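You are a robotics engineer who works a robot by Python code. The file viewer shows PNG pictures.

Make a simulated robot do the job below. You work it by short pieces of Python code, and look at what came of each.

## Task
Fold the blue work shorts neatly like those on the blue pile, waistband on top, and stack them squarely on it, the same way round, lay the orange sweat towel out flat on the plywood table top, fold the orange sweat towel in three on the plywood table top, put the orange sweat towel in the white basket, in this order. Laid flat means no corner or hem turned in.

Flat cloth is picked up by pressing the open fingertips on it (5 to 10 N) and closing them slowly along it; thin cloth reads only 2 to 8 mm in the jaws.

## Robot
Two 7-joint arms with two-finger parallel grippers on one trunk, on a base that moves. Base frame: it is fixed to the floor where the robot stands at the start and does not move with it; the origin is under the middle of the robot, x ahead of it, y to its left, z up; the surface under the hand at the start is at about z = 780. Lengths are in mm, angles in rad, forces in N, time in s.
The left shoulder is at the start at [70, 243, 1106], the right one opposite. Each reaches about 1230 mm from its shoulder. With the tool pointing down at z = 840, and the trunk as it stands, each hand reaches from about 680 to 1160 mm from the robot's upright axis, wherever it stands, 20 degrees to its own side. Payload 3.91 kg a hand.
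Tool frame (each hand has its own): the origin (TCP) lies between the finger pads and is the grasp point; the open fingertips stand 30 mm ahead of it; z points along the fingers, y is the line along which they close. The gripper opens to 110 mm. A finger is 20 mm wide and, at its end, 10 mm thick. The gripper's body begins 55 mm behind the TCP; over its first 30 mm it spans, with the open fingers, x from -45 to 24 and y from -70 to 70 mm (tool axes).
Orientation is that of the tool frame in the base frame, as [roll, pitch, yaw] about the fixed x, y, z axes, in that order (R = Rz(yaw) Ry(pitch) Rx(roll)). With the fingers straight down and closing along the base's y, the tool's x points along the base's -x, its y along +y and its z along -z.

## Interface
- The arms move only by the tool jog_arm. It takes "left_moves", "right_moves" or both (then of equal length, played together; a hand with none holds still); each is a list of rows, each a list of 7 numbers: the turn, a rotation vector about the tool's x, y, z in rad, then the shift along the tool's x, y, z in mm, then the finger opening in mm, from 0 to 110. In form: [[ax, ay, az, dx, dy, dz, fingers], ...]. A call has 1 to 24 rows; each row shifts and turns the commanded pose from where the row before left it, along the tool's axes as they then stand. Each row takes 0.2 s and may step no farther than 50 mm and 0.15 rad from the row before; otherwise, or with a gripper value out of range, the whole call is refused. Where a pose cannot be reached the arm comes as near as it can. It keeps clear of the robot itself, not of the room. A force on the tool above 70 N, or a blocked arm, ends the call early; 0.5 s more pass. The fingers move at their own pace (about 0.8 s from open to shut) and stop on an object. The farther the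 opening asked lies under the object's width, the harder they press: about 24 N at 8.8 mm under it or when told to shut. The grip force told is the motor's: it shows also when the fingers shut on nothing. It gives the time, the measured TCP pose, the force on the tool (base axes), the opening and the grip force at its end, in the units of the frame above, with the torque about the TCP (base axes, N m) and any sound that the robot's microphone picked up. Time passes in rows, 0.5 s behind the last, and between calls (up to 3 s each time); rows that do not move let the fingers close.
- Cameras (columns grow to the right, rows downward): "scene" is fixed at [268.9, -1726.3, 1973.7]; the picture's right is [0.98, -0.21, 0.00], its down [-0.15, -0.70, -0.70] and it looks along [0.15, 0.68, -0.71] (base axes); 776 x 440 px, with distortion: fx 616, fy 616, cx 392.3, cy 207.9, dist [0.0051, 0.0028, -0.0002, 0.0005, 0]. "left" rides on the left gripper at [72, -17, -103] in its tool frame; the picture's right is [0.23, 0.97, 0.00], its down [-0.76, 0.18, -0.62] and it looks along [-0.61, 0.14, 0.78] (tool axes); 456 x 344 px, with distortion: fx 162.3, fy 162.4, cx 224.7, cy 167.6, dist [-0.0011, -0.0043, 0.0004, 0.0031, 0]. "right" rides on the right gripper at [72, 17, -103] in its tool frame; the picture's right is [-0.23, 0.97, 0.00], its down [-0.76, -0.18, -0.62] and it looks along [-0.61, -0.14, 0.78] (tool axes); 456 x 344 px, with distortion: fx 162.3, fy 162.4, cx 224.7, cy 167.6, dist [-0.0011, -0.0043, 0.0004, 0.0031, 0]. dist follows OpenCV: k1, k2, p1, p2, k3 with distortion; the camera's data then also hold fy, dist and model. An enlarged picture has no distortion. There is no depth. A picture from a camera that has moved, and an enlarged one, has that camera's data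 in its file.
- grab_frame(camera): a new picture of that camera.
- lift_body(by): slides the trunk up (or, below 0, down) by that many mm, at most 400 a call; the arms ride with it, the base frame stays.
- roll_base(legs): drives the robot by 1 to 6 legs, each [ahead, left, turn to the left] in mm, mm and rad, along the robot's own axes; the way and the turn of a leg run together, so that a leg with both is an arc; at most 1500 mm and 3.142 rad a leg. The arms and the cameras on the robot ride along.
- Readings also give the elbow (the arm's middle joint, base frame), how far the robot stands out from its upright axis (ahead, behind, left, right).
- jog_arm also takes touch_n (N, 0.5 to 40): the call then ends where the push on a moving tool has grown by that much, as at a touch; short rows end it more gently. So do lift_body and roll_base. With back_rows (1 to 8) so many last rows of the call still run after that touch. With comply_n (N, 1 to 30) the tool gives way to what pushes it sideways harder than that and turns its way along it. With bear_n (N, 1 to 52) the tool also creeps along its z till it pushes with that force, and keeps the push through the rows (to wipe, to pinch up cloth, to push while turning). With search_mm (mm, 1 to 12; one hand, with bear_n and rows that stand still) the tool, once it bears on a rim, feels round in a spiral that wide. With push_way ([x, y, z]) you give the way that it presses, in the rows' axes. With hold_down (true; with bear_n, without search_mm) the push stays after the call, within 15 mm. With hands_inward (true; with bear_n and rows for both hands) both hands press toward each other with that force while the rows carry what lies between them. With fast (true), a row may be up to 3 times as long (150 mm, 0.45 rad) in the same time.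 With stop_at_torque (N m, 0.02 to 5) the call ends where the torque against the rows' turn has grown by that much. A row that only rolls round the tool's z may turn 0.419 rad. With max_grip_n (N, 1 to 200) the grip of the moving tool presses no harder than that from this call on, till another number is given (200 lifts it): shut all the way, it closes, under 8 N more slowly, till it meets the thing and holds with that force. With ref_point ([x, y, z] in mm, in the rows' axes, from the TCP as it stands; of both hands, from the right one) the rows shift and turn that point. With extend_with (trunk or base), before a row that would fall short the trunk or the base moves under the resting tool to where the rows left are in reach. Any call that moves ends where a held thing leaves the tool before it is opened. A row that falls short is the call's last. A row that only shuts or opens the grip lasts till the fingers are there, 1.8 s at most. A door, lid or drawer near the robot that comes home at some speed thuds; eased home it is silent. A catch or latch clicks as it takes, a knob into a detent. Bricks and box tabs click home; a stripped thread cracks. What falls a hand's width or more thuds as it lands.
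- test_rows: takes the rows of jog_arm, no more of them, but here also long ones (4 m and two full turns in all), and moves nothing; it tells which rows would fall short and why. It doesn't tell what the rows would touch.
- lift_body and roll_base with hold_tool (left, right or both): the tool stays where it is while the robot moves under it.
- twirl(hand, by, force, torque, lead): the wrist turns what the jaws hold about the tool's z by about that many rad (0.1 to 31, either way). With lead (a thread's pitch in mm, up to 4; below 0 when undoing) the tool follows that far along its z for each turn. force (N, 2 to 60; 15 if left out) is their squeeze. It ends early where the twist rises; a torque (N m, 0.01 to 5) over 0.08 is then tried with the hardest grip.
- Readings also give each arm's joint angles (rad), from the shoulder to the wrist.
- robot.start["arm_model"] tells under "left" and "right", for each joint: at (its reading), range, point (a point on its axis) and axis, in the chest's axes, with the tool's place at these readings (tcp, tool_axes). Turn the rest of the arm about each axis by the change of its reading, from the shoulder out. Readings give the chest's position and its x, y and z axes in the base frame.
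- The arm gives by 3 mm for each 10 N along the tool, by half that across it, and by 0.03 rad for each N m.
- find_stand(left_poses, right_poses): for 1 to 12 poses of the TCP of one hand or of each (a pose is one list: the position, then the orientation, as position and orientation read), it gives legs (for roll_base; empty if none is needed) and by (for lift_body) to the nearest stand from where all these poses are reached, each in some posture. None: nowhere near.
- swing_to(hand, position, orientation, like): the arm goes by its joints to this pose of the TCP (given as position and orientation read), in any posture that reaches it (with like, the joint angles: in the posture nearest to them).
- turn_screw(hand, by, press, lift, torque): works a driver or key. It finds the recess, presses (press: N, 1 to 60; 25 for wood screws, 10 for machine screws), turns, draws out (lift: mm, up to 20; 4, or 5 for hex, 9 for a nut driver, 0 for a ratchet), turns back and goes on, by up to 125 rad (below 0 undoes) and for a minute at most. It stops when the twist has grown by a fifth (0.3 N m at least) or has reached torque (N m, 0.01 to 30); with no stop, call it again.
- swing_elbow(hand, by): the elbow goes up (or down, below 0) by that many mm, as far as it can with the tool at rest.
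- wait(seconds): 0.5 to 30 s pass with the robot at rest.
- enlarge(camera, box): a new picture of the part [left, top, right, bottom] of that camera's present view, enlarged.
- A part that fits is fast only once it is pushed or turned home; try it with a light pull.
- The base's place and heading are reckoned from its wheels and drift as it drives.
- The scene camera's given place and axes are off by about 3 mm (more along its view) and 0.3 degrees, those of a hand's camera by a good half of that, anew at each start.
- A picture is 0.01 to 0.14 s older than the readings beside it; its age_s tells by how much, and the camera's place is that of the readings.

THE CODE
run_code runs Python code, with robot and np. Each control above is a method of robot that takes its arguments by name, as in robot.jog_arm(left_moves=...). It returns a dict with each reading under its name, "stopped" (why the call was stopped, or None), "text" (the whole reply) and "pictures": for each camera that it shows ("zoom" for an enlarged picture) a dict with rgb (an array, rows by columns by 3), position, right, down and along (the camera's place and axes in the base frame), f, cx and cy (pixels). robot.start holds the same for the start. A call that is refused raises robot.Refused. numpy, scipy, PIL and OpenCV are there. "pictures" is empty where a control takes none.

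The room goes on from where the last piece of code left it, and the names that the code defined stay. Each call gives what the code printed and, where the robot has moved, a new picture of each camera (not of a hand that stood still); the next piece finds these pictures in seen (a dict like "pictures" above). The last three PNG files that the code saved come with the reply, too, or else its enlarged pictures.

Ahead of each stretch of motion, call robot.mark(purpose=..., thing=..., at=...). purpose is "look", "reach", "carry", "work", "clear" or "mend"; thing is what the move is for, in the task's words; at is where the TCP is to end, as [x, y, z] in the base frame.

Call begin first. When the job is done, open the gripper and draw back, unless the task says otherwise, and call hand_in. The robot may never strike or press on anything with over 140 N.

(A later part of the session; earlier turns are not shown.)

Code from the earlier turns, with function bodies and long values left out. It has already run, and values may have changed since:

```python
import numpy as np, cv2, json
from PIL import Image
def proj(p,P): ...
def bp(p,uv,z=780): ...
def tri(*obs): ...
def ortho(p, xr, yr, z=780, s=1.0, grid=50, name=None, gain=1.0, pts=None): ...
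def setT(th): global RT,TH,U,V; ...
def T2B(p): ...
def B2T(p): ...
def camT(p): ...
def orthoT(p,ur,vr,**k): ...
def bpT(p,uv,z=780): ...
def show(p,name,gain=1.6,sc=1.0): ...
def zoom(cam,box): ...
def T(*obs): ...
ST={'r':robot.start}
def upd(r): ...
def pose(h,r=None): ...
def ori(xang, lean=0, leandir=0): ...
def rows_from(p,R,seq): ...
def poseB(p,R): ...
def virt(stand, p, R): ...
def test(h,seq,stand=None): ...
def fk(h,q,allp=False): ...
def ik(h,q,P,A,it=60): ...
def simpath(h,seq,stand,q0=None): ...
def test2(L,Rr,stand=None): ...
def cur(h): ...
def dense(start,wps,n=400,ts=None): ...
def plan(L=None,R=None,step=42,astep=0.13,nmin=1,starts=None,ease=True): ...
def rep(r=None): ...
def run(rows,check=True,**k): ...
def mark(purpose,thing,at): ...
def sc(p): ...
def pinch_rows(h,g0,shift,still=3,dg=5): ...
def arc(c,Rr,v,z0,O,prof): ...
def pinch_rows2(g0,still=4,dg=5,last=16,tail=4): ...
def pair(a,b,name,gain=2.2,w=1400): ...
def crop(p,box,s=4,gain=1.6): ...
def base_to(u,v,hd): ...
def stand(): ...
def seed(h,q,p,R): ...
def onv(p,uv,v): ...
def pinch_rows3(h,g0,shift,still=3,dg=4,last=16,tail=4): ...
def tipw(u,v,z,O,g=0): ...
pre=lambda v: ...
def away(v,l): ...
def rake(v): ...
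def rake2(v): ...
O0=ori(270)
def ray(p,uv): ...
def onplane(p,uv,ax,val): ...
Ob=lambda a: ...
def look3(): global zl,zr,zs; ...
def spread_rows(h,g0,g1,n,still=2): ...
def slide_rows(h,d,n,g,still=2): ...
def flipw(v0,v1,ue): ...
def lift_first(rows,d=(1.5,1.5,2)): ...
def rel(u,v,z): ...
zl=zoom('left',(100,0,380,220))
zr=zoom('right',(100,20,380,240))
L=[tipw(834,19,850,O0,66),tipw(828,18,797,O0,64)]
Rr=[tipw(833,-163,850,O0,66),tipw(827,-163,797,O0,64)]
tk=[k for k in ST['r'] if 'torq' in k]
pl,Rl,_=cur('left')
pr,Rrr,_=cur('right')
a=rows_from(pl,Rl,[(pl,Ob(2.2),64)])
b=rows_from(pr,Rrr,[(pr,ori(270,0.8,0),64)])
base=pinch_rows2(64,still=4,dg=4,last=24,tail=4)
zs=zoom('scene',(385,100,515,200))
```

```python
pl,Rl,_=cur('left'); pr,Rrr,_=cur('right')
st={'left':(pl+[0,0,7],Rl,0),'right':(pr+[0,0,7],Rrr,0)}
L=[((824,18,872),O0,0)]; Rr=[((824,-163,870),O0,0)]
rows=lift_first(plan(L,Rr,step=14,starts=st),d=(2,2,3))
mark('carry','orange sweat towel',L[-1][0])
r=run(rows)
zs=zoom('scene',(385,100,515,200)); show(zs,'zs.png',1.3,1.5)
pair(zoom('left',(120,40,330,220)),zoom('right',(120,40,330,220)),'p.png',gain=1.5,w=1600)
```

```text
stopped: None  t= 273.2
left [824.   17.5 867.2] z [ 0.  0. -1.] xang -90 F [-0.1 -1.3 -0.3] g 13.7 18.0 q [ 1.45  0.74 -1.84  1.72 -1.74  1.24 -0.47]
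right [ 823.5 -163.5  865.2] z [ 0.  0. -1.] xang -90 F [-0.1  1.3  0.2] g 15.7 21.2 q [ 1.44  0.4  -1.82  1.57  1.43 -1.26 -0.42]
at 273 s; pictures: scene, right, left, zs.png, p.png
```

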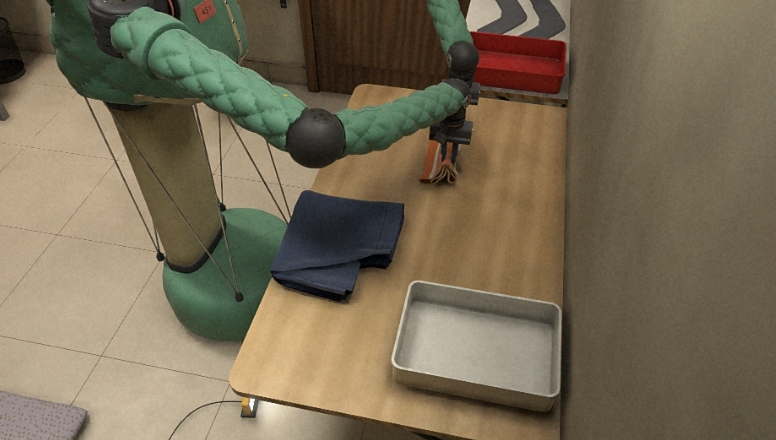

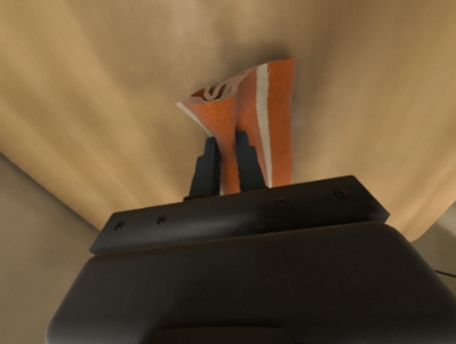

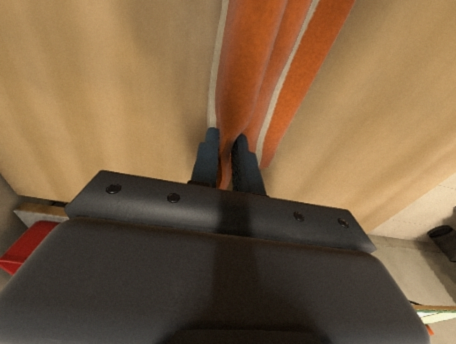

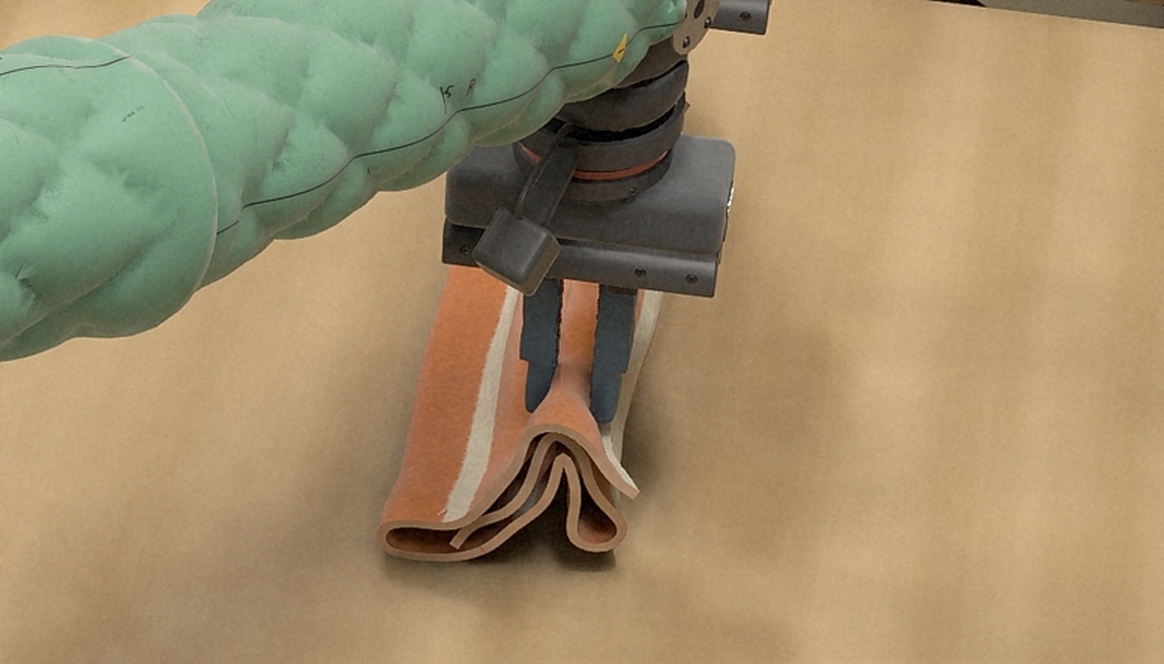

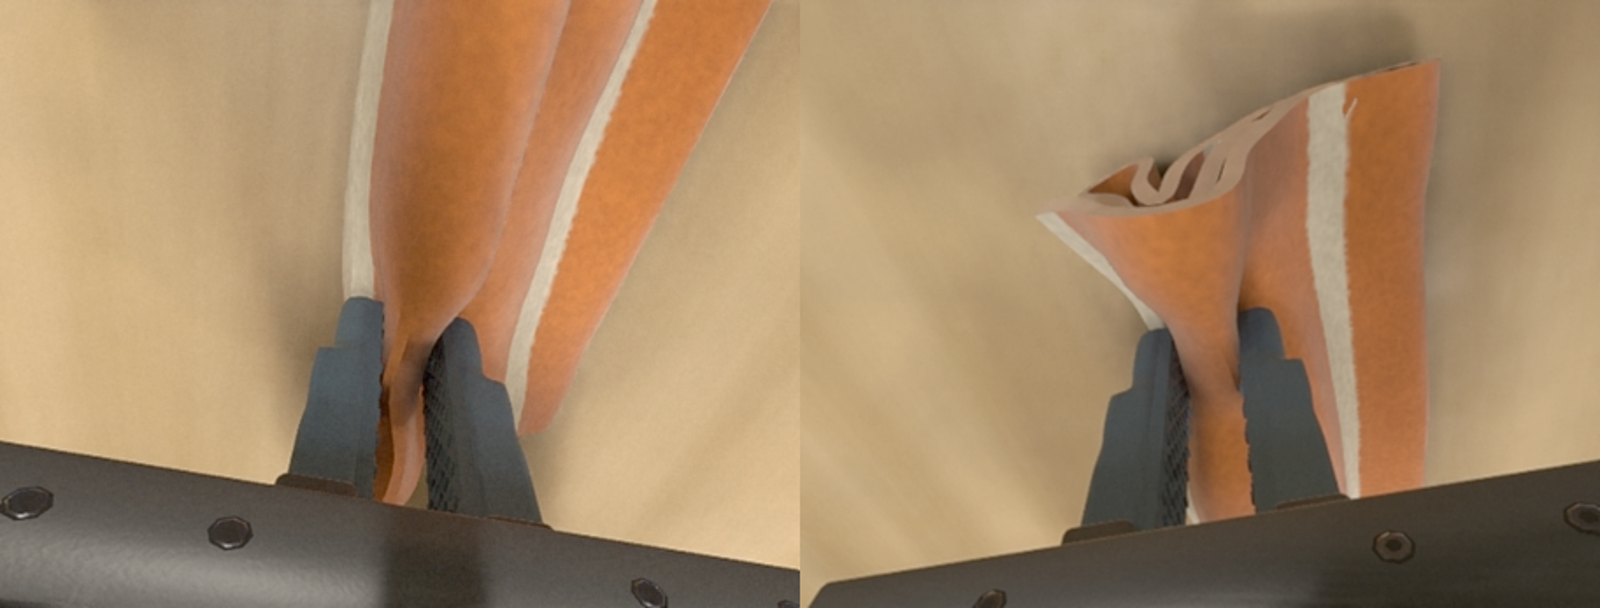

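```python
print(ST['r']['text'][-900:])
STD=(140,-215,-45,0)
O180=ori(180)
Lh=virt(STD,np.array([1056,-672,1010.]),O180); Rh=virt(STD,np.array([877,-672,1010.]),O180)
print(Lh[0].round(),Rh[0].round(),np.degrees(np.arctan2(Lh[1][1,0],Lh[1][0,0])))
print(base_to(140,-215,-45))
```

```text
eft_wrist_torque: [-0.01, 0.0, 0.01]
left_grip_width: 13.7
left_gripper_force: 18.0
left_joint angles: [1.447, 0.735, -1.836, 1.723, -1.735, 1.237, -0.473]
left_elbow: [681.0, 155.0, 1233.0]
right_position: [687.5, -481.9, 865.2]
right_orientation: [-3.14, 0.0, -1.981]
right_contact_force: [0.4, 1.2, 0.2]
right_wrist_torque: [0.0, -0.04, -0.02]
right_grip_width: 15.7
right_gripper_force: 21.2
right_joint angles: [1.438, 0.396, -1.824, 1.574, 1.429, -1.262, -0.422]
right_elbow: [299.0, -769.0, 1218.0]
left joints allow a turn about the tool's z of: [2.443, -3.491]
right joints allow a turn about the tool's z of: [3.491, -2.443]
trunk travel left (down, up): [-741.0, 199.0]
robot x, y, heading: [-18.3, -134.7, -0.481]
stands out: [850.0, 270.0, 670.0, 500.0]
chest position: [-7.0, -137.0, 1294.6]
chest axes: [[0.8874, -0.4608, -0.0113], [0.4608, 0.8875, -0.0016], [0.0107, -0.0038, 0.9999]]
[1028.  130. 1010.] [ 893.   12. 1010.] -138.7592699457926
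[130.8901155861965, -35.34176373208049, -0.7197865253720986]
at 273 s; pictures: none, as the robot has not moved
```

```python
def pk(c,ang,half=89.5,lean=0,g=0):
    # packet centre c (TCP level), ang = xang; left hand on the side opposite to tool x
    a=np.radians(ang); x=np.array([np.cos(a),np.sin(a),0]); O=ori(ang,abs(lean),ang+(90 if lean>=0 else -90))
    c=np.array(c,float); return (c-half*x,O,g),(c+half*x,O,g)
W=[pk((824,-72,925),266),pk((830,-72,985),246),pk((840,-72,1010),221.2)]
print(test2([w[0] for w in W],[w[1] for w in W]))
W2=[pk((787,-700,1010),180),pk((900,-680,990),180),pk((967,-672,920),180),pk((967,-762,848),180),pk((967,-744,818),180)]
print(test2([w[0] for w in W2],[w[1] for w in W2],stand=STD))
for i,h in enumerate(('left','right')):
    simpath(h,[w[i] for w in W],(37.5,-130.7,-3.8,190))
```

```text
every row is in reach
every row is in reach
left [830.  17. 925.] [ 1.49  0.74 -1.82  1.72 -1.67  1.29 -0.58] err 0.000 elbow [ 565.  418. 1255.]
left [866.  10. 985.] [ 1.56  0.71 -1.79  1.65 -1.6   1.36 -0.98] err 0.000 elbow [ 577.  404. 1283.]
left [ 907.  -13. 1010.] [ 1.57  0.64 -1.77  1.54 -1.56  1.39 -1.46] err 0.000 elbow [ 597.  369. 1291.]
right [ 818. -161.  925.] [ 1.48  0.4  -1.79  1.6   1.48 -1.31 -0.35] err 0.000 elbow [ 588. -587. 1245.]
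right [ 794. -154.  985.] [ 1.53  0.42 -1.76  1.69  1.52 -1.37  0.06] err 0.000 elbow [ 586. -598. 1275.]
right [ 773. -131. 1010.] [ 1.55  0.4  -1.73  1.73  1.53 -1.4   0.55] err 0.000 elbow [ 590. -589. 1285.]
at 273 s; pictures: scene
```

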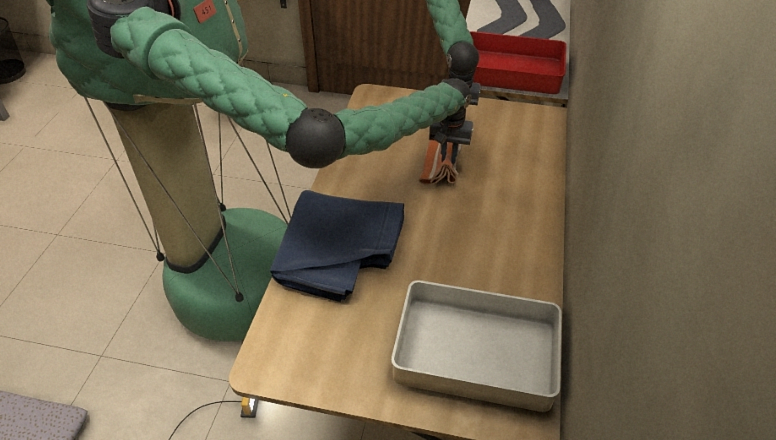

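```python
W=[pk((824,-72.5,905),269),pk((825,-72,945),261),pk((829,-72,980),249),pk((834,-72,1002),235),pk((840,-72,1010),221.2)]
fin=T2B([967,-744,818])
mark('carry','orange sweat towel',(967,-744,818))
r=run(plan([w[0] for w in W],[w[1] for w in W],step=26,astep=0.1))
if r and not r['stopped']:
    r=upd(robot.roll_base(legs=[base_to(140,-215,-45)])); rep(r); print(stand(), r['text'][:200])
zs=zoom('scene',(370,150,590,420)); show(zs,'zs.png',1.3,1.5)
```

```text
stopped: None  t= 276.4
left [ 906.6  -12.4 1010.8] z [ 0.   -0.01 -1.  ] xang -139 F [-0.3 -0.1 -0.2] g 12.8 15.1 q [ 1.59  0.65 -1.76  1.58 -1.56  1.38 -1.44]
right [ 772.7 -130.4 1009.8] z [-0.01 -0.   -1.  ] xang -139 F [0.3 0.3 0. ] g 12.4 23.4 q [ 1.56  0.42 -1.73  1.76  1.53 -1.42  0.56]
stopped: None  t= 279.2
left [ 872.8 -688.5 1009.7] z [-0. -0. -1.] xang -179 F [-0.3  0.1 -0.1] g 12.4 14.9 q [ 1.59  0.65 -1.76  1.57 -1.56  1.39 -1.44]
right [ 694.2 -691.5 1009.4] z [-0.01  0.   -1.  ] xang -179 F [0.3 0.  0.2] g 12.2 22.8 q [ 1.56  0.42 -1.73  1.76  1.53 -1.42  0.56]
[ 131.2 -211.5  -44.3] clock: 279.2
left_position: [520.7, -982.2, 1009.7]
left_orientation: [-3.14, -0.003, 2.735]
left_contact_force: [-0.2, 0.2, -0.1]
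left_wrist_torque: [0.0, 0.07, 0.12]
left_grip_width: 12.4
left_gripp
at 279 s; pictures: scene, right, left, zs.png
```

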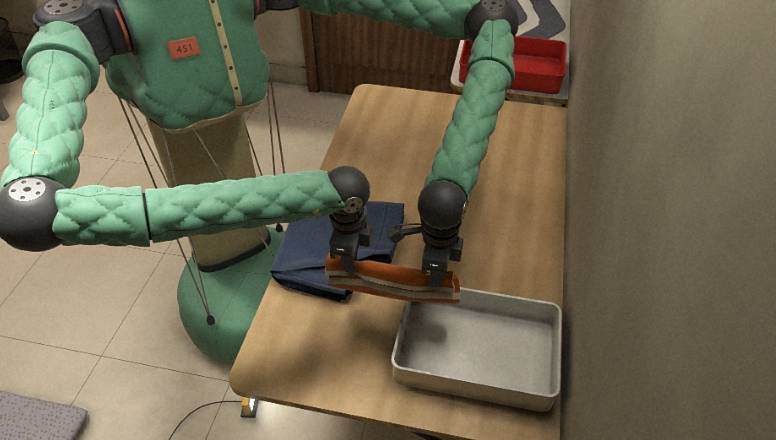

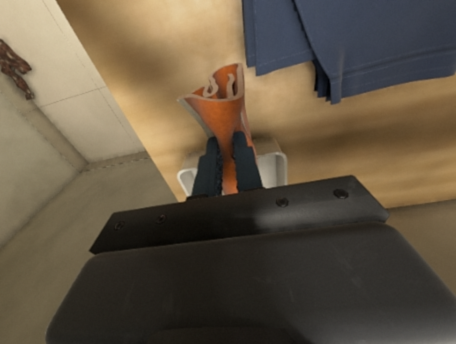

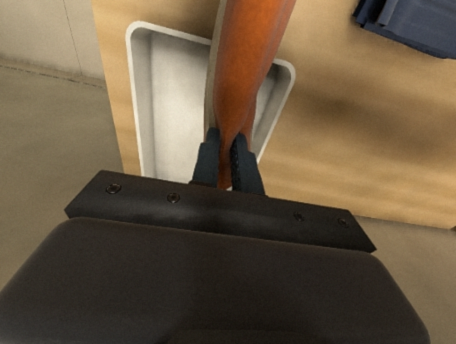

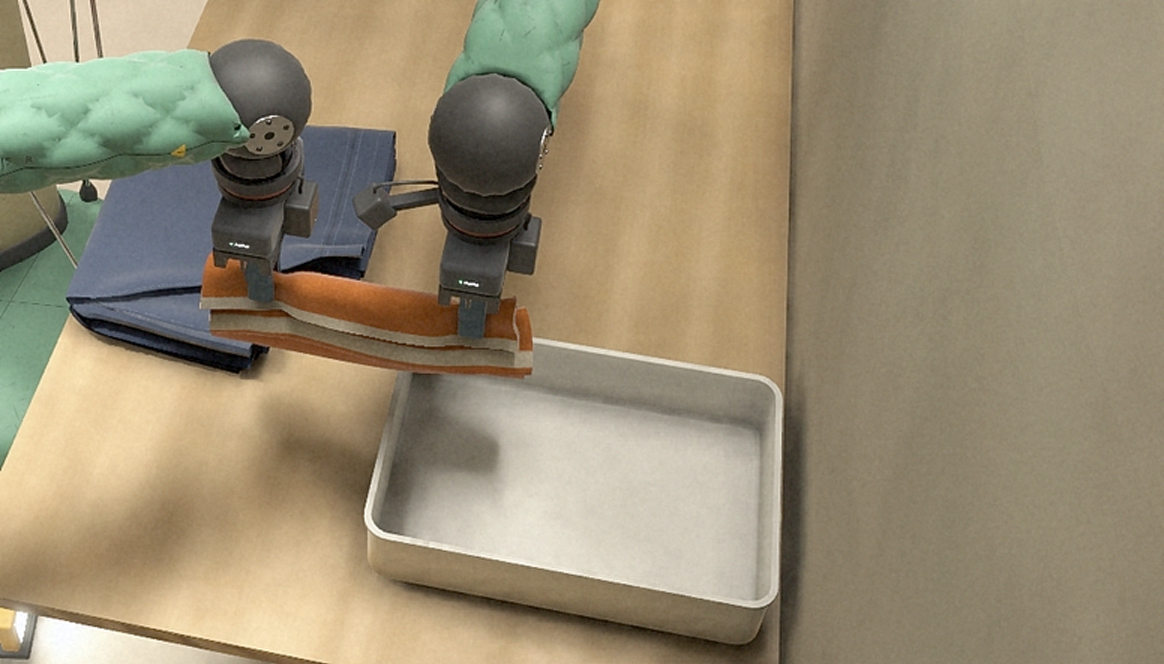

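```python
a=orthoT(seen['left'],(760,1180),(-880,-560),z=852,s=2,grid=20,gain=1.3); b=orthoT(sc(zs),(760,1180),(-880,-560),z=852,s=2,grid=20,gain=1.3)
Image.fromarray(np.hstack([a,b])).save('o.png')
q=sc(zs)
for nm,uv in [('tipL',(470,337)),('tipR',(261,301))]:
    print(nm,onplane(q,np.array(uv)/1.5,2,980))
pair(zoom('left',(120,0,330,220)),zoom('right',(120,0,330,220)),'p.png',gain=1.5,w=1600)
```

```text
tipL [ 863.9 -712.7  980. ]
tipR [ 687.8 -711.2  980. ]
at 280 s; pictures: o.png, p.png
```

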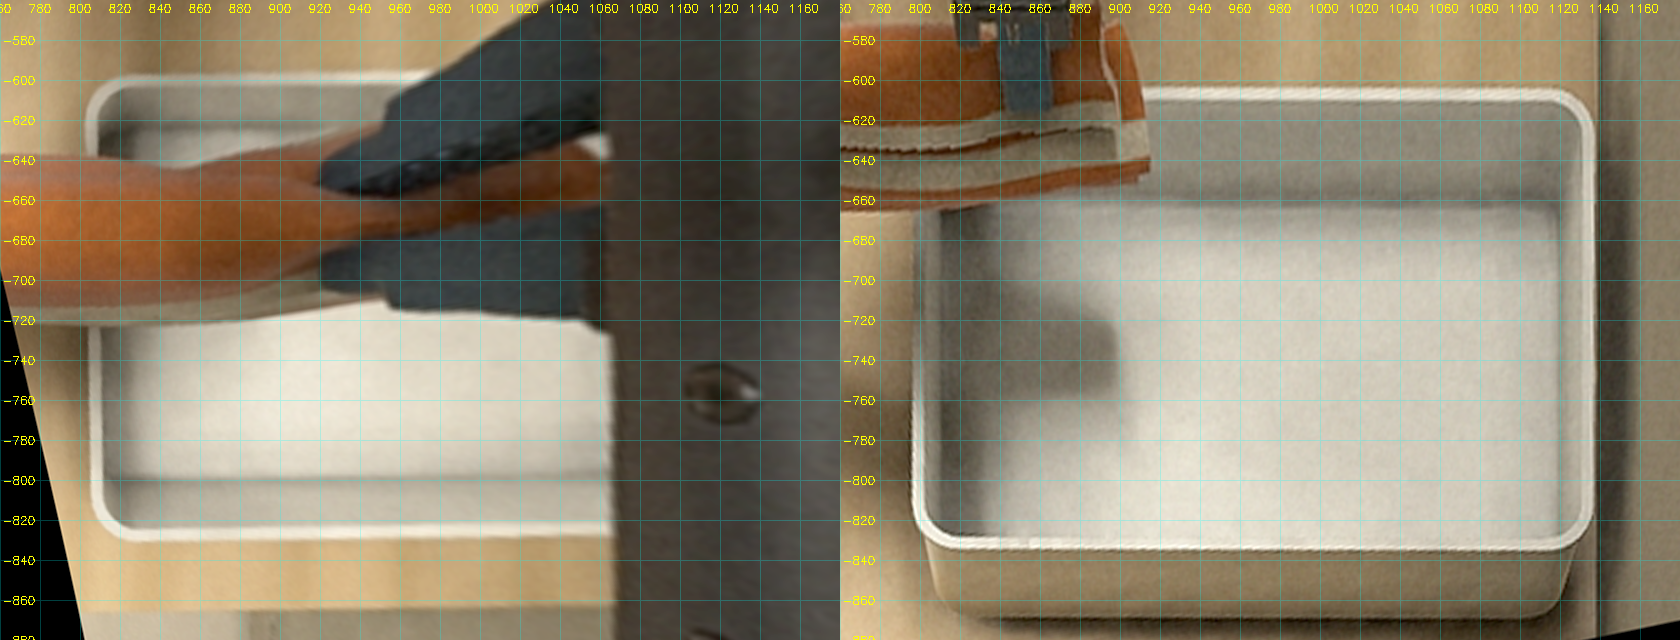

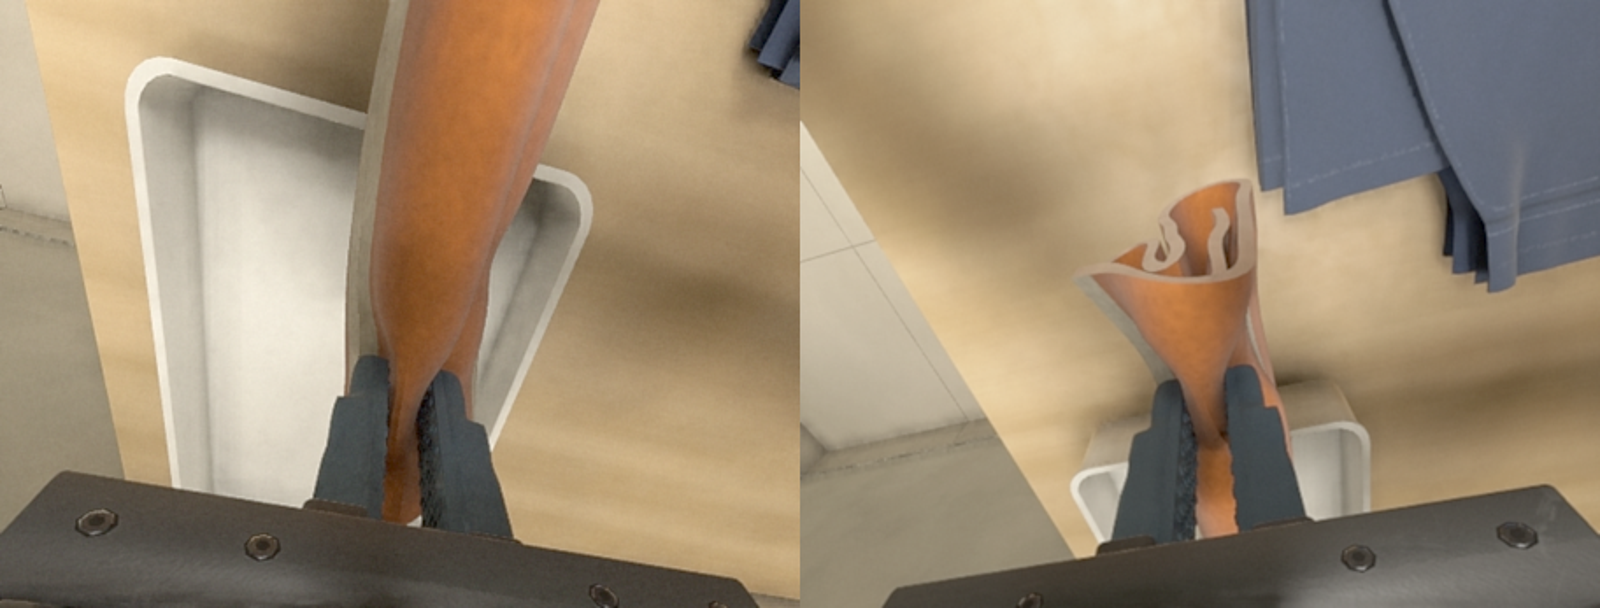

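```python
def pkt(u,v,z,lean=0,g=0,half=89.3,ang=180.6):
    # tips' centre; lean>0: tips toward +v
    a=np.radians(ang); x=np.array([np.cos(a),np.sin(a),0]); O=ori(ang,abs(lean),ang-90 if lean>=0 else ang+90)
    c=np.array([u,v,z],float)
    return tipw(*(c-half*x),O,g),tipw(*(c+half*x),O,g)
W=[pkt(880,-678,972),pkt(958,-668,948,6),pkt(974,-664,897,15),pkt(974,-672,858,18),pkt(974,-712,840,10),pkt(974,-754,836,-6)]
rows=plan([w[0] for w in W],[w[1] for w in W],step=24,astep=0.09)
print(len(rows['left_moves']))
mark('carry','orange sweat towel',W[-1][0][0])
r=run(rows)
def lookb():
    global zs,zl,zr
    zs=zoom('scene',(380,240,580,420)); show(zs,'zs.png',1.3,1.5)
    zl=zoom('left',(90,0,370,220)); zr=zoom('right',(90,0,370,220))
    pair(zl,zr,'p.png',gain=1.5,w=1600)
lookb()
```

```text
18
stopped: None  t= 284.6
left [1062.9 -749.1  865.8] z [ 0.   -0.1  -0.99] xang -179 F [0.1 0.4 0.1] g 10.8 24.1 q [ 1.39  0.45 -1.71  0.88 -1.53  1.2  -1.93]
right [ 884.5 -750.4  866.1] z [ 0.   -0.1  -0.99] xang -179 F [0.2 0.3 0.3] g 11.9 21.6 q [ 1.42  0.07 -1.79  1.06  1.43 -1.31  0.27]
at 285 s; pictures: scene, right, left, zs.png, p.png
```

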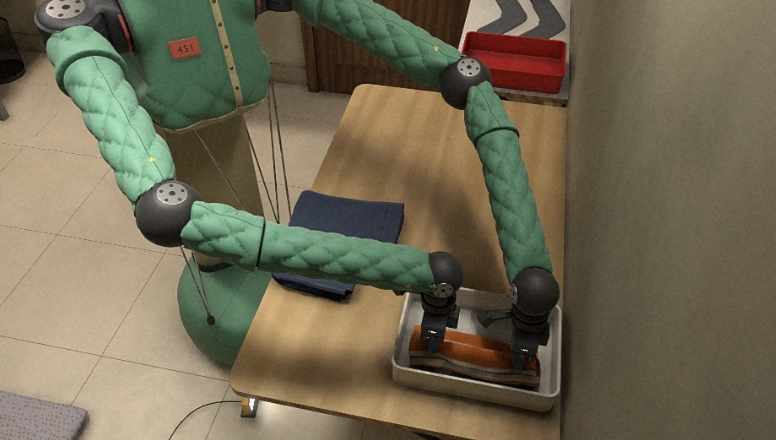

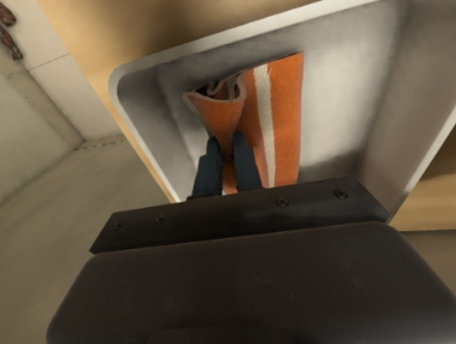

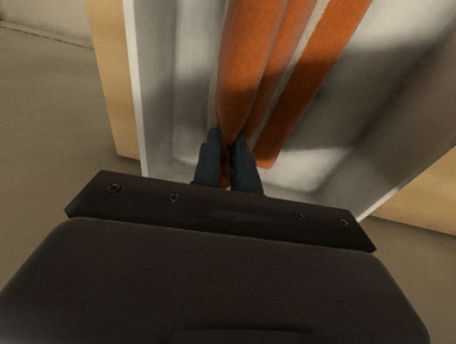

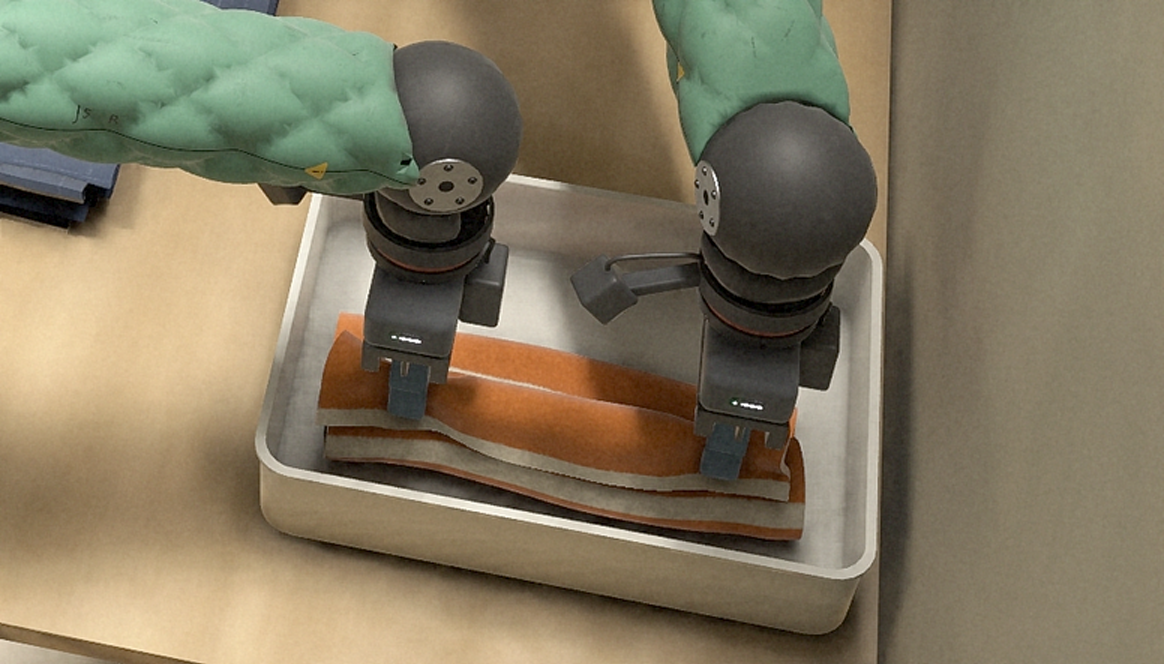

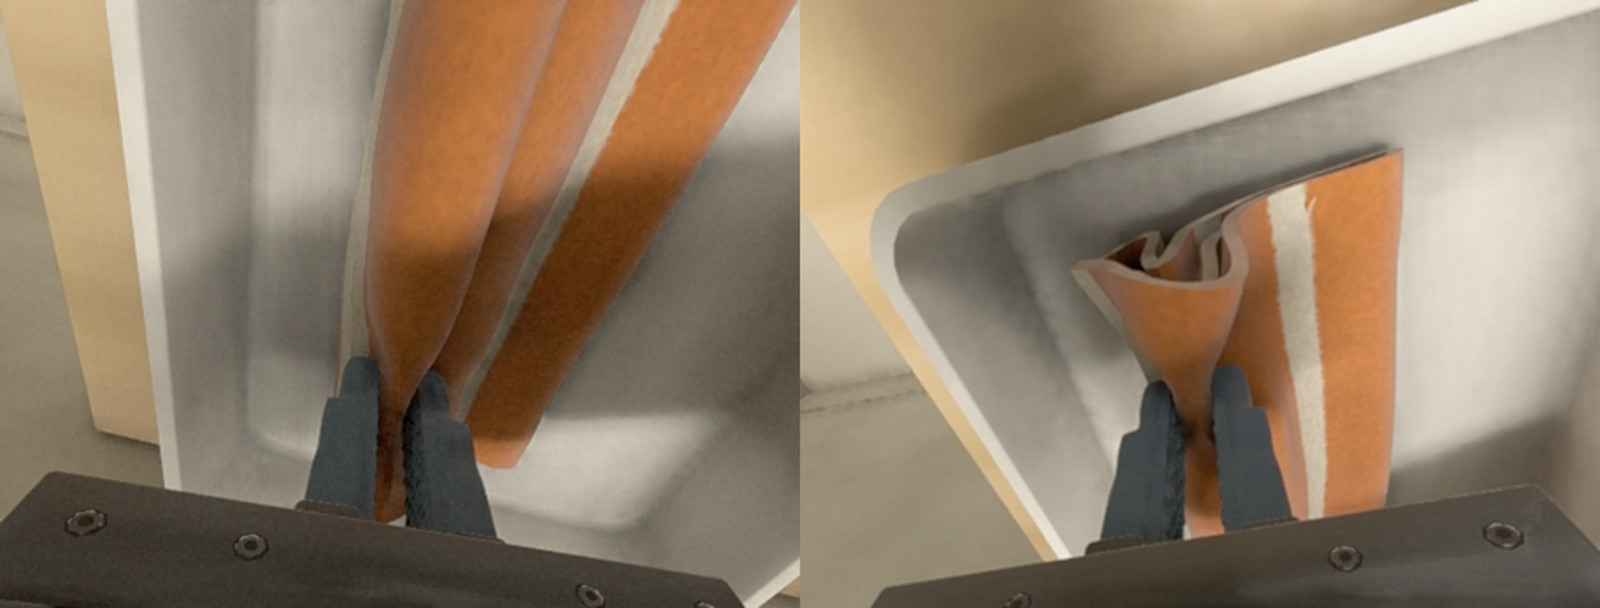

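```python
W=[pkt(974,-772,833,-15),pkt(974,-759,814,-11),pkt(974,-742,799,0)]
rows=plan([w[0] for w in W],[w[1] for w in W],step=12,astep=0.07)
print(len(rows['left_moves']))
mark('carry','orange sweat towel',W[-1][0][0])
r=run(rows)
lookb()
```

```text
8
stopped: None  t= 286.7
left [1063.1 -742.3  833.8] z [ 0.   -0.01 -1.  ] xang -179 F [-1.1 -2.4  8.4] g 10.3 24.7 q [ 1.36  0.39 -1.73  0.78 -1.54  1.24 -1.96]
right [ 883.9 -744.3  831.9] z [ 0.   -0.01 -1.  ] xang -179 F [ 1.2 -1.5  5.8] g 11.7 21.5 q [ 1.36  0.06 -1.76  1.    1.48 -1.28  0.2 ]
at 287 s; pictures: scene, right, left, zs.png, p.png
```

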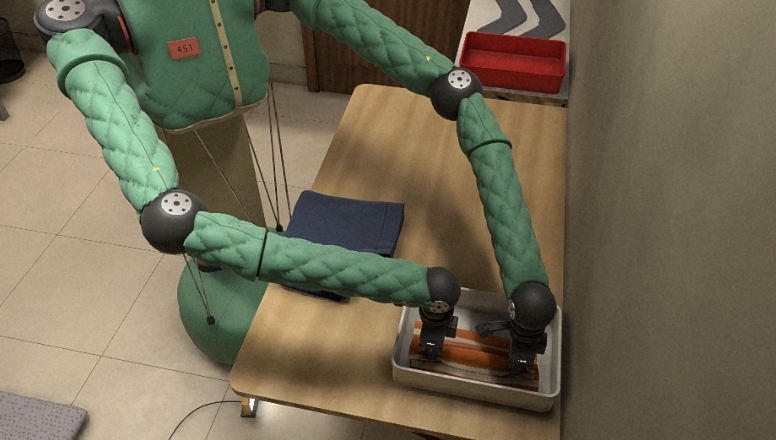

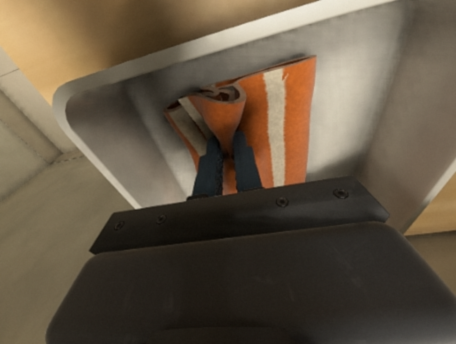

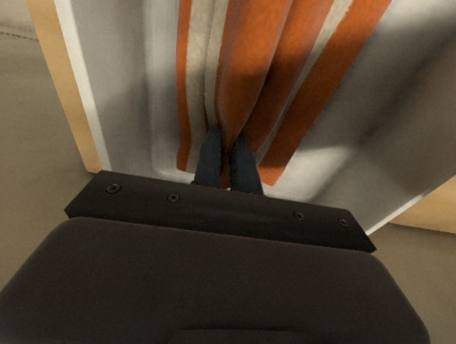

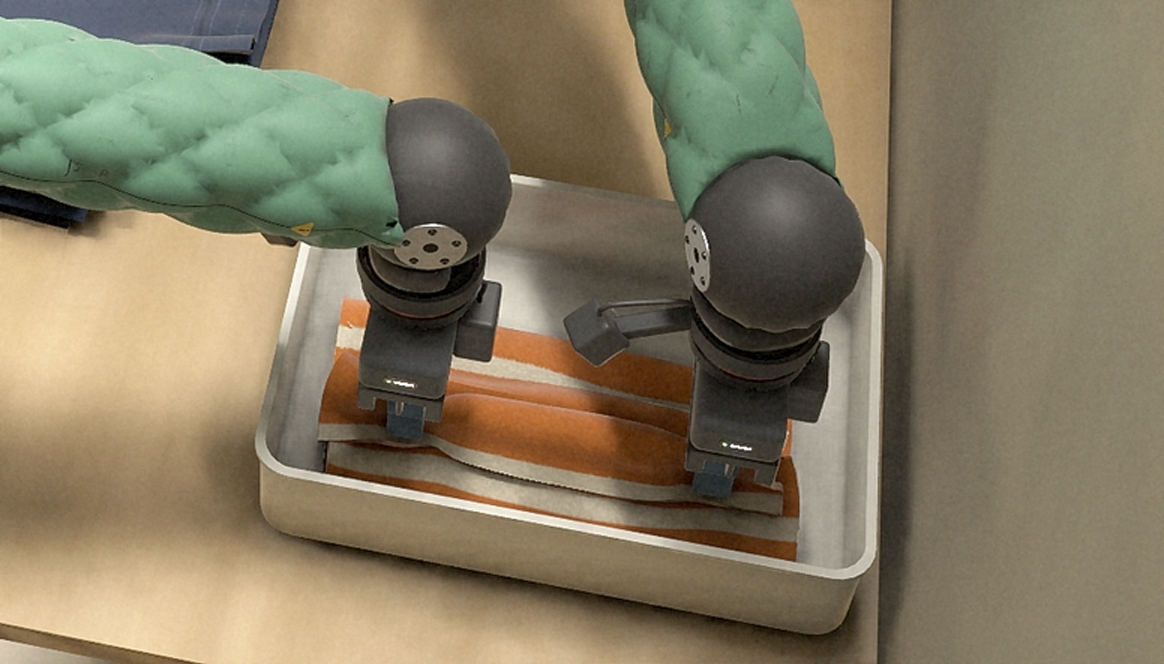

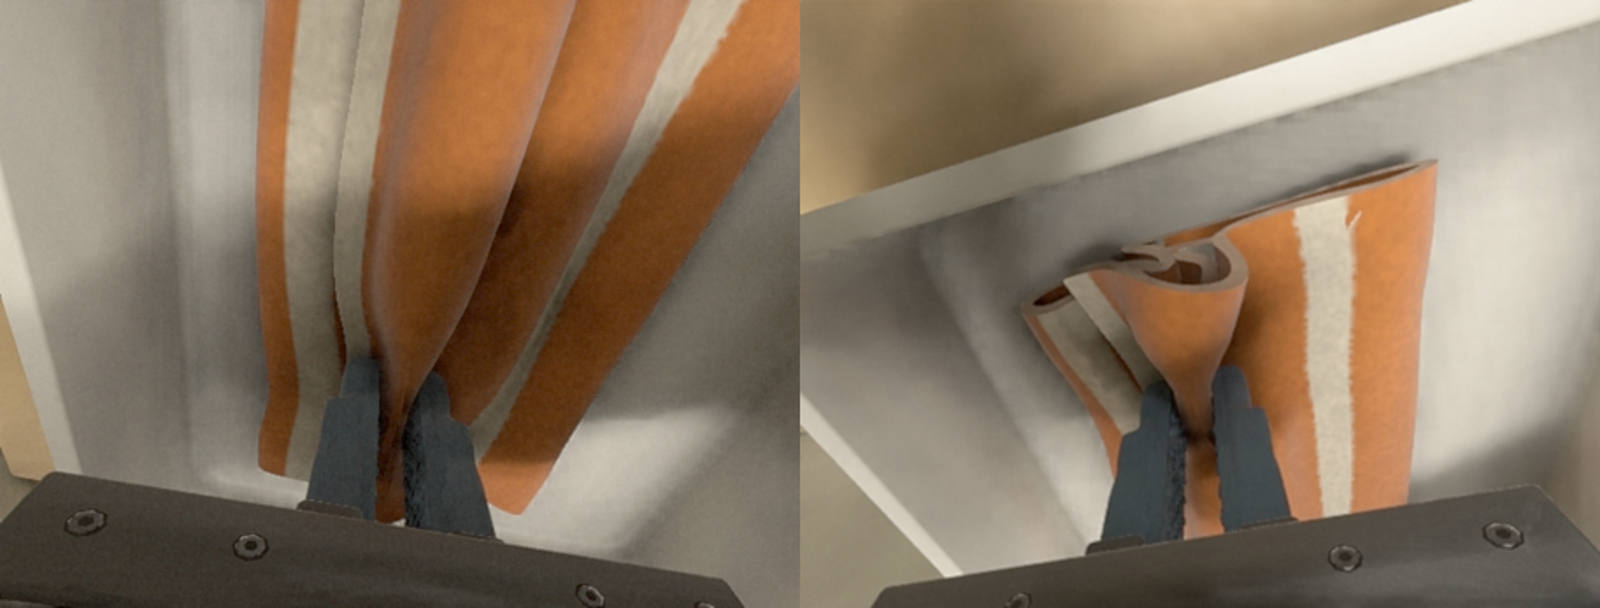

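```python
print({k:B2T(ST['r'][k]).round(3) for k in tk})
rows=[[0,0,0,0,0,0,float(g)] for g in (18,24,30,36,42,48,54,60,66,66)]
mark('clear','orange sweat towel',pose('left')[0]+[0,0,-8])
r=run({'left_moves':rows,'right_moves':rows},check=False,bear_n=5)
print({k:B2T(ST['r'][k]).round(3) for k in tk})
lookb()
```

```text
{'left_wrist_torque': array([-0.253,  0.052, -0.04 ]), 'right_wrist_torque': array([-0.225, -0.11 , -0.02 ])}
stopped: None  t= 295.5
left [1063.6 -741.3  828.7] z [-0.  0. -1.] xang -179 F [ 0.2 -0.9  3.6] g 65.5 0.0 q [ 1.36  0.39 -1.74  0.77 -1.54  1.25 -1.96]
right [ 884.  -743.3  824.6] z [-0.  0. -1.] xang -179 F [ 0.2 -0.5  4.7] g 65.2 0.1 q [ 1.35  0.06 -1.75  0.99  1.48 -1.28  0.19]
{'left_wrist_torque': array([ 0.041,  0.007, -0.01 ]), 'right_wrist_torque': array([-0.011, -0.049, -0.01 ])}
at 296 s; pictures: scene, right, left, zs.png, p.png
```

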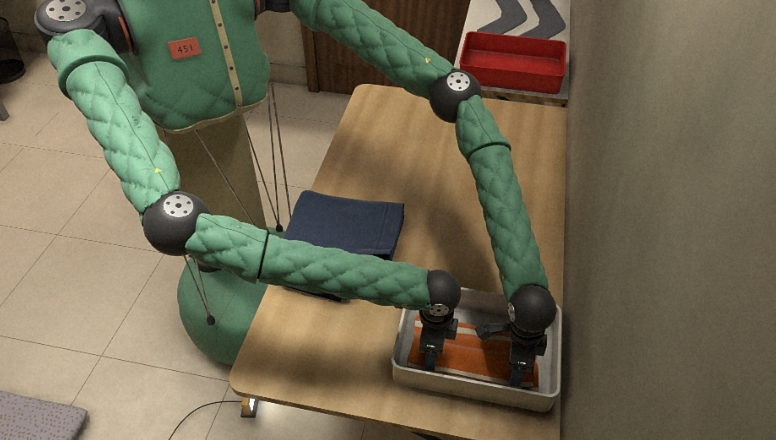

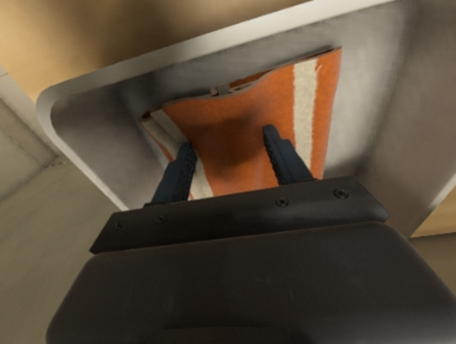

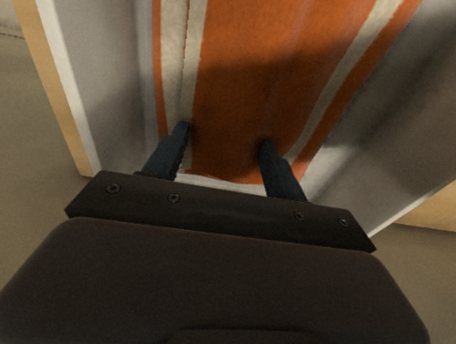

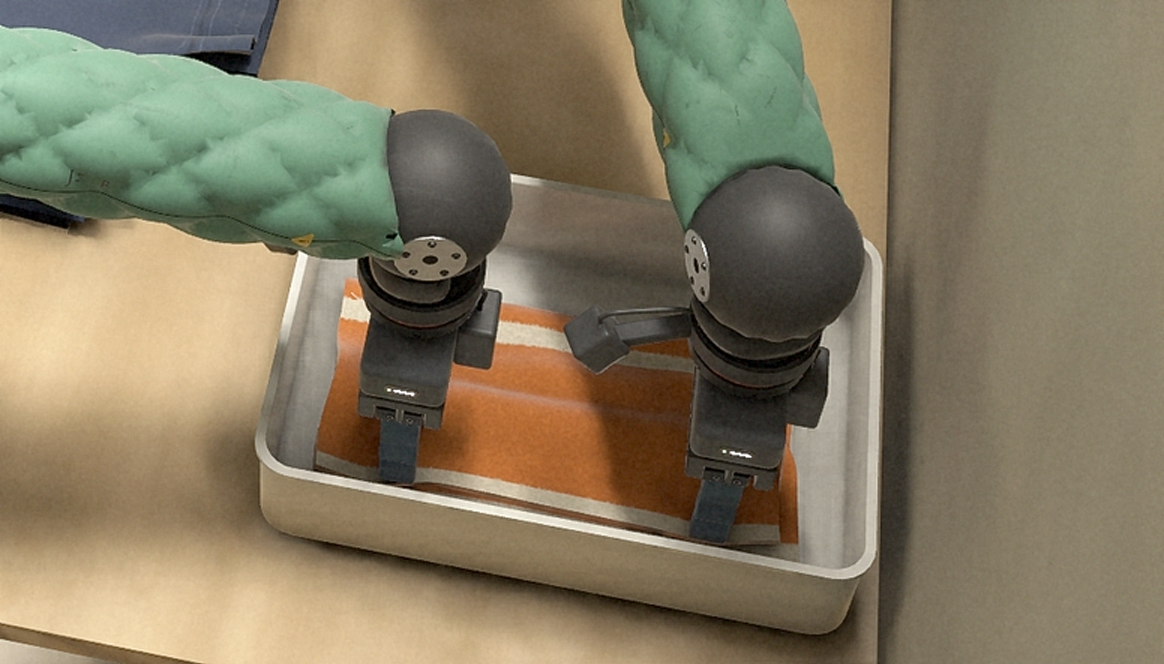

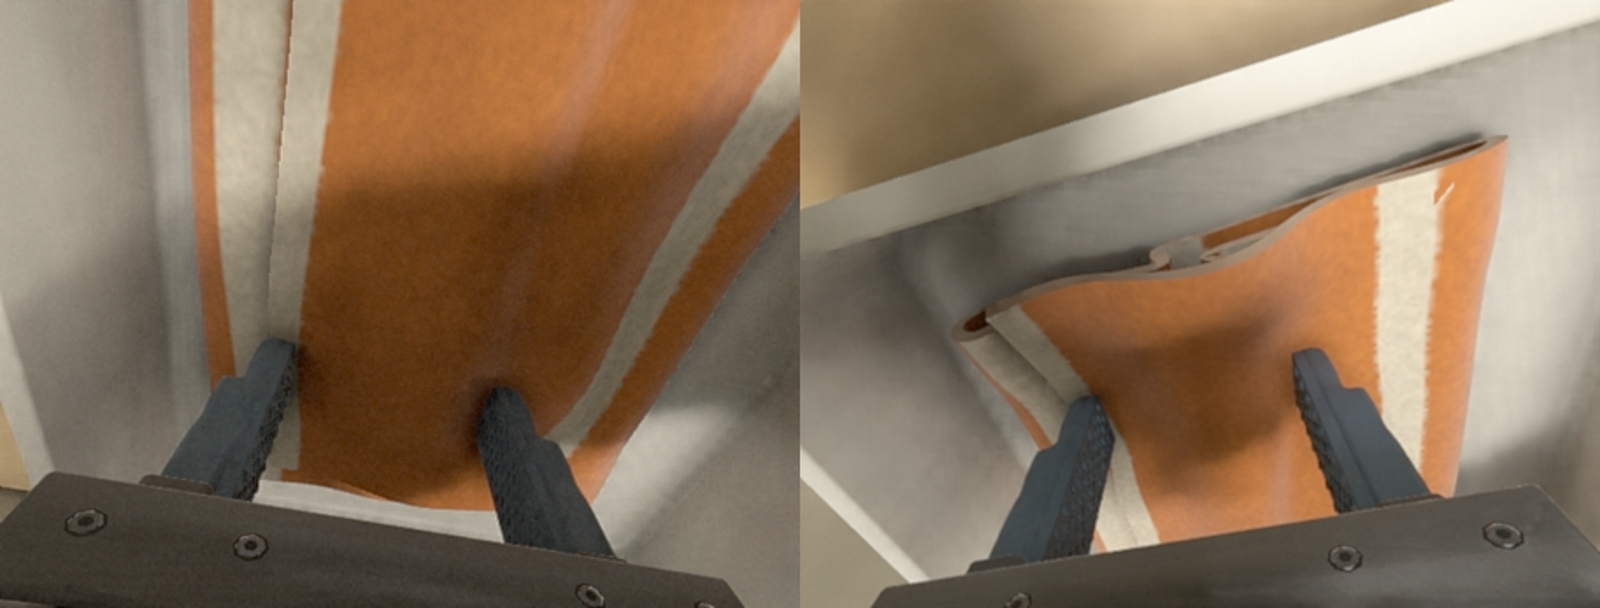

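```python
zl=zoom('left',(100,0,400,220)); zr=zoom('right',(80,10,380,230))
a=orthoT(zl,(800,1150),(-840,-590),z=795,s=2.2,grid=20,gain=1.8); b=orthoT(zr,(800,1150),(-840,-590),z=795,s=2.2,grid=20,gain=1.8)
Image.fromarray(np.hstack([a,b])).save('o.png')
show(zoom('right',(130,30,350,140)),'z.png',1.8,3)
```

```text
at 296 s; pictures: o.png, z.png
```

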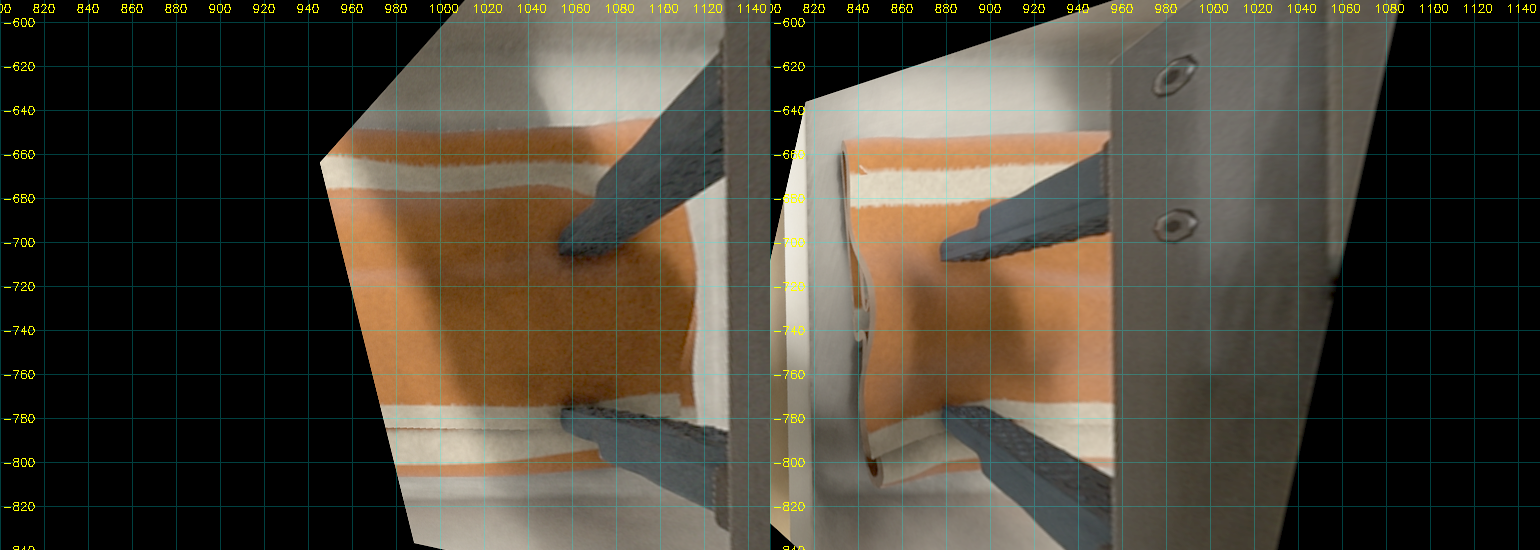

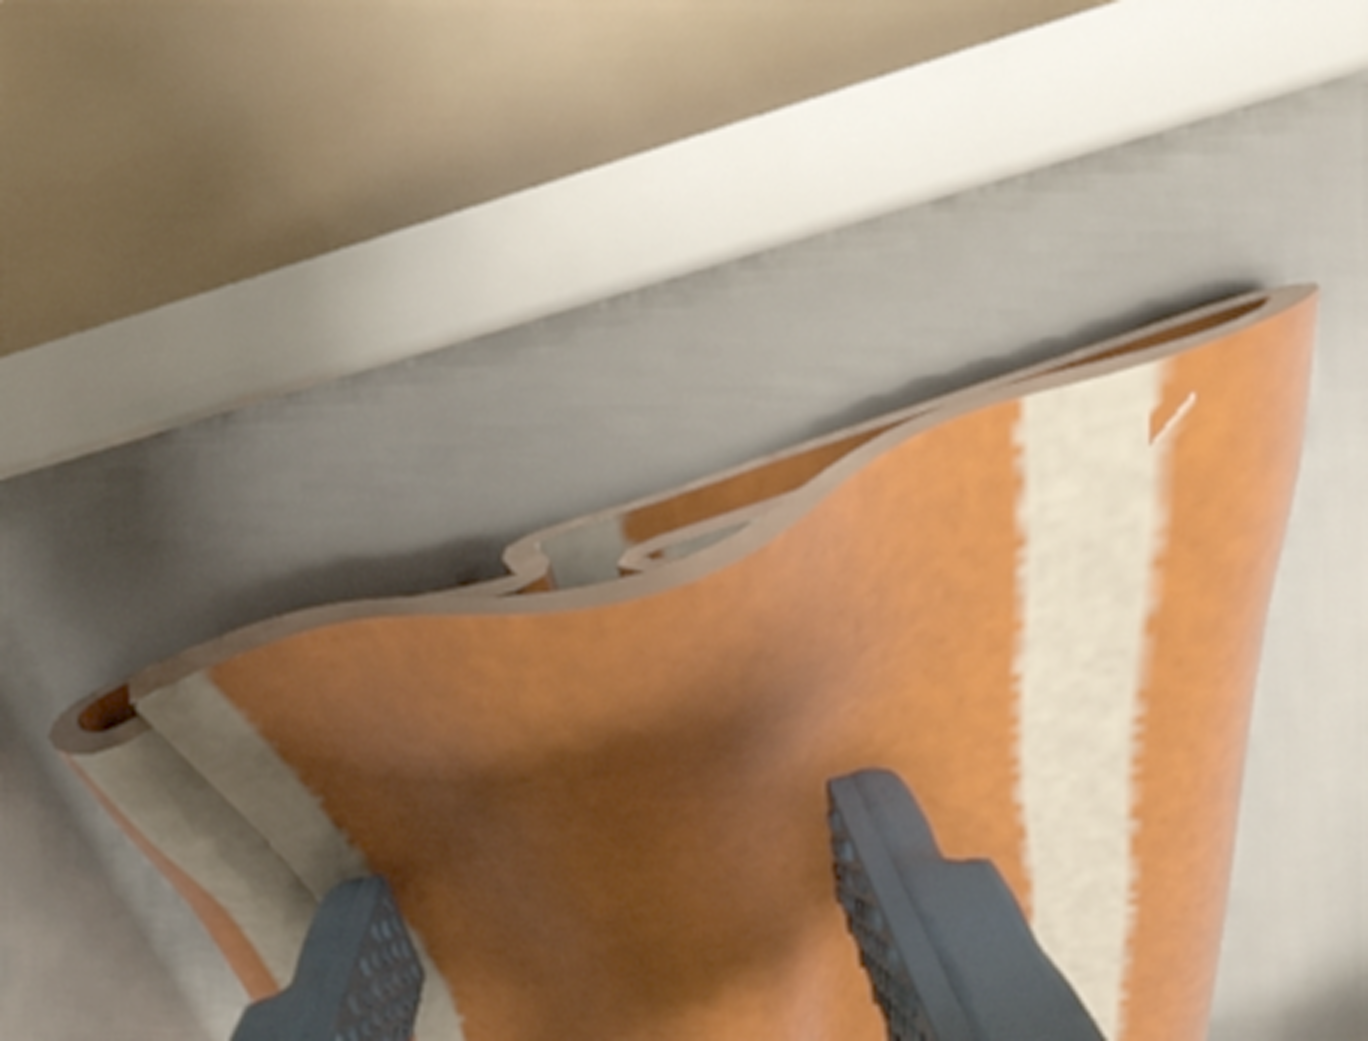

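```python
def spv(h,g0,g1,n):
    p,R,_=cur(h); d=(g1-g0)/n
    return [[0,0,0,*map(float,R.T@np.array([0,d/2+0.7,0])),float(g0+d*(i+1))] for i in range(n)]
mark('clear','orange sweat towel',pose('left')[0]+[0,8,0])
r=run({'left_moves':spv('left',66,78,3),'right_moves':spv('right',66,78,3)},check=False,bear_n=5)
zl=zoom('left',(100,0,400,220)); zr=zoom('right',(80,10,380,230))
a=orthoT(zl,(800,1150),(-840,-590),z=795,s=2.2,grid=20,gain=1.8); b=orthoT(zr,(800,1150),(-840,-590),z=795,s=2.2,grid=20,gain=1.8)
Image.fromarray(np.hstack([a,b])).save('o.png')
show(zoom('right',(130,30,350,140)),'z.png',1.8,3)
```

```text
stopped: None  t= 296.6
left [1063.5 -733.   828. ] z [-0.  0. -1.] xang -179 F [-0.2 -1.4  4.1] g 77.9 0.2 q [ 1.36  0.41 -1.74  0.8  -1.54  1.25 -1.95]
right [ 883.8 -735.2  824.1] z [-0. -0. -1.] xang -179 F [-0.1 -0.8  3.6] g 77.8 0.1 q [ 1.35  0.05 -1.76  1.    1.47 -1.28  0.21]
at 297 s; pictures: scene, right, left, o.png, z.png
```

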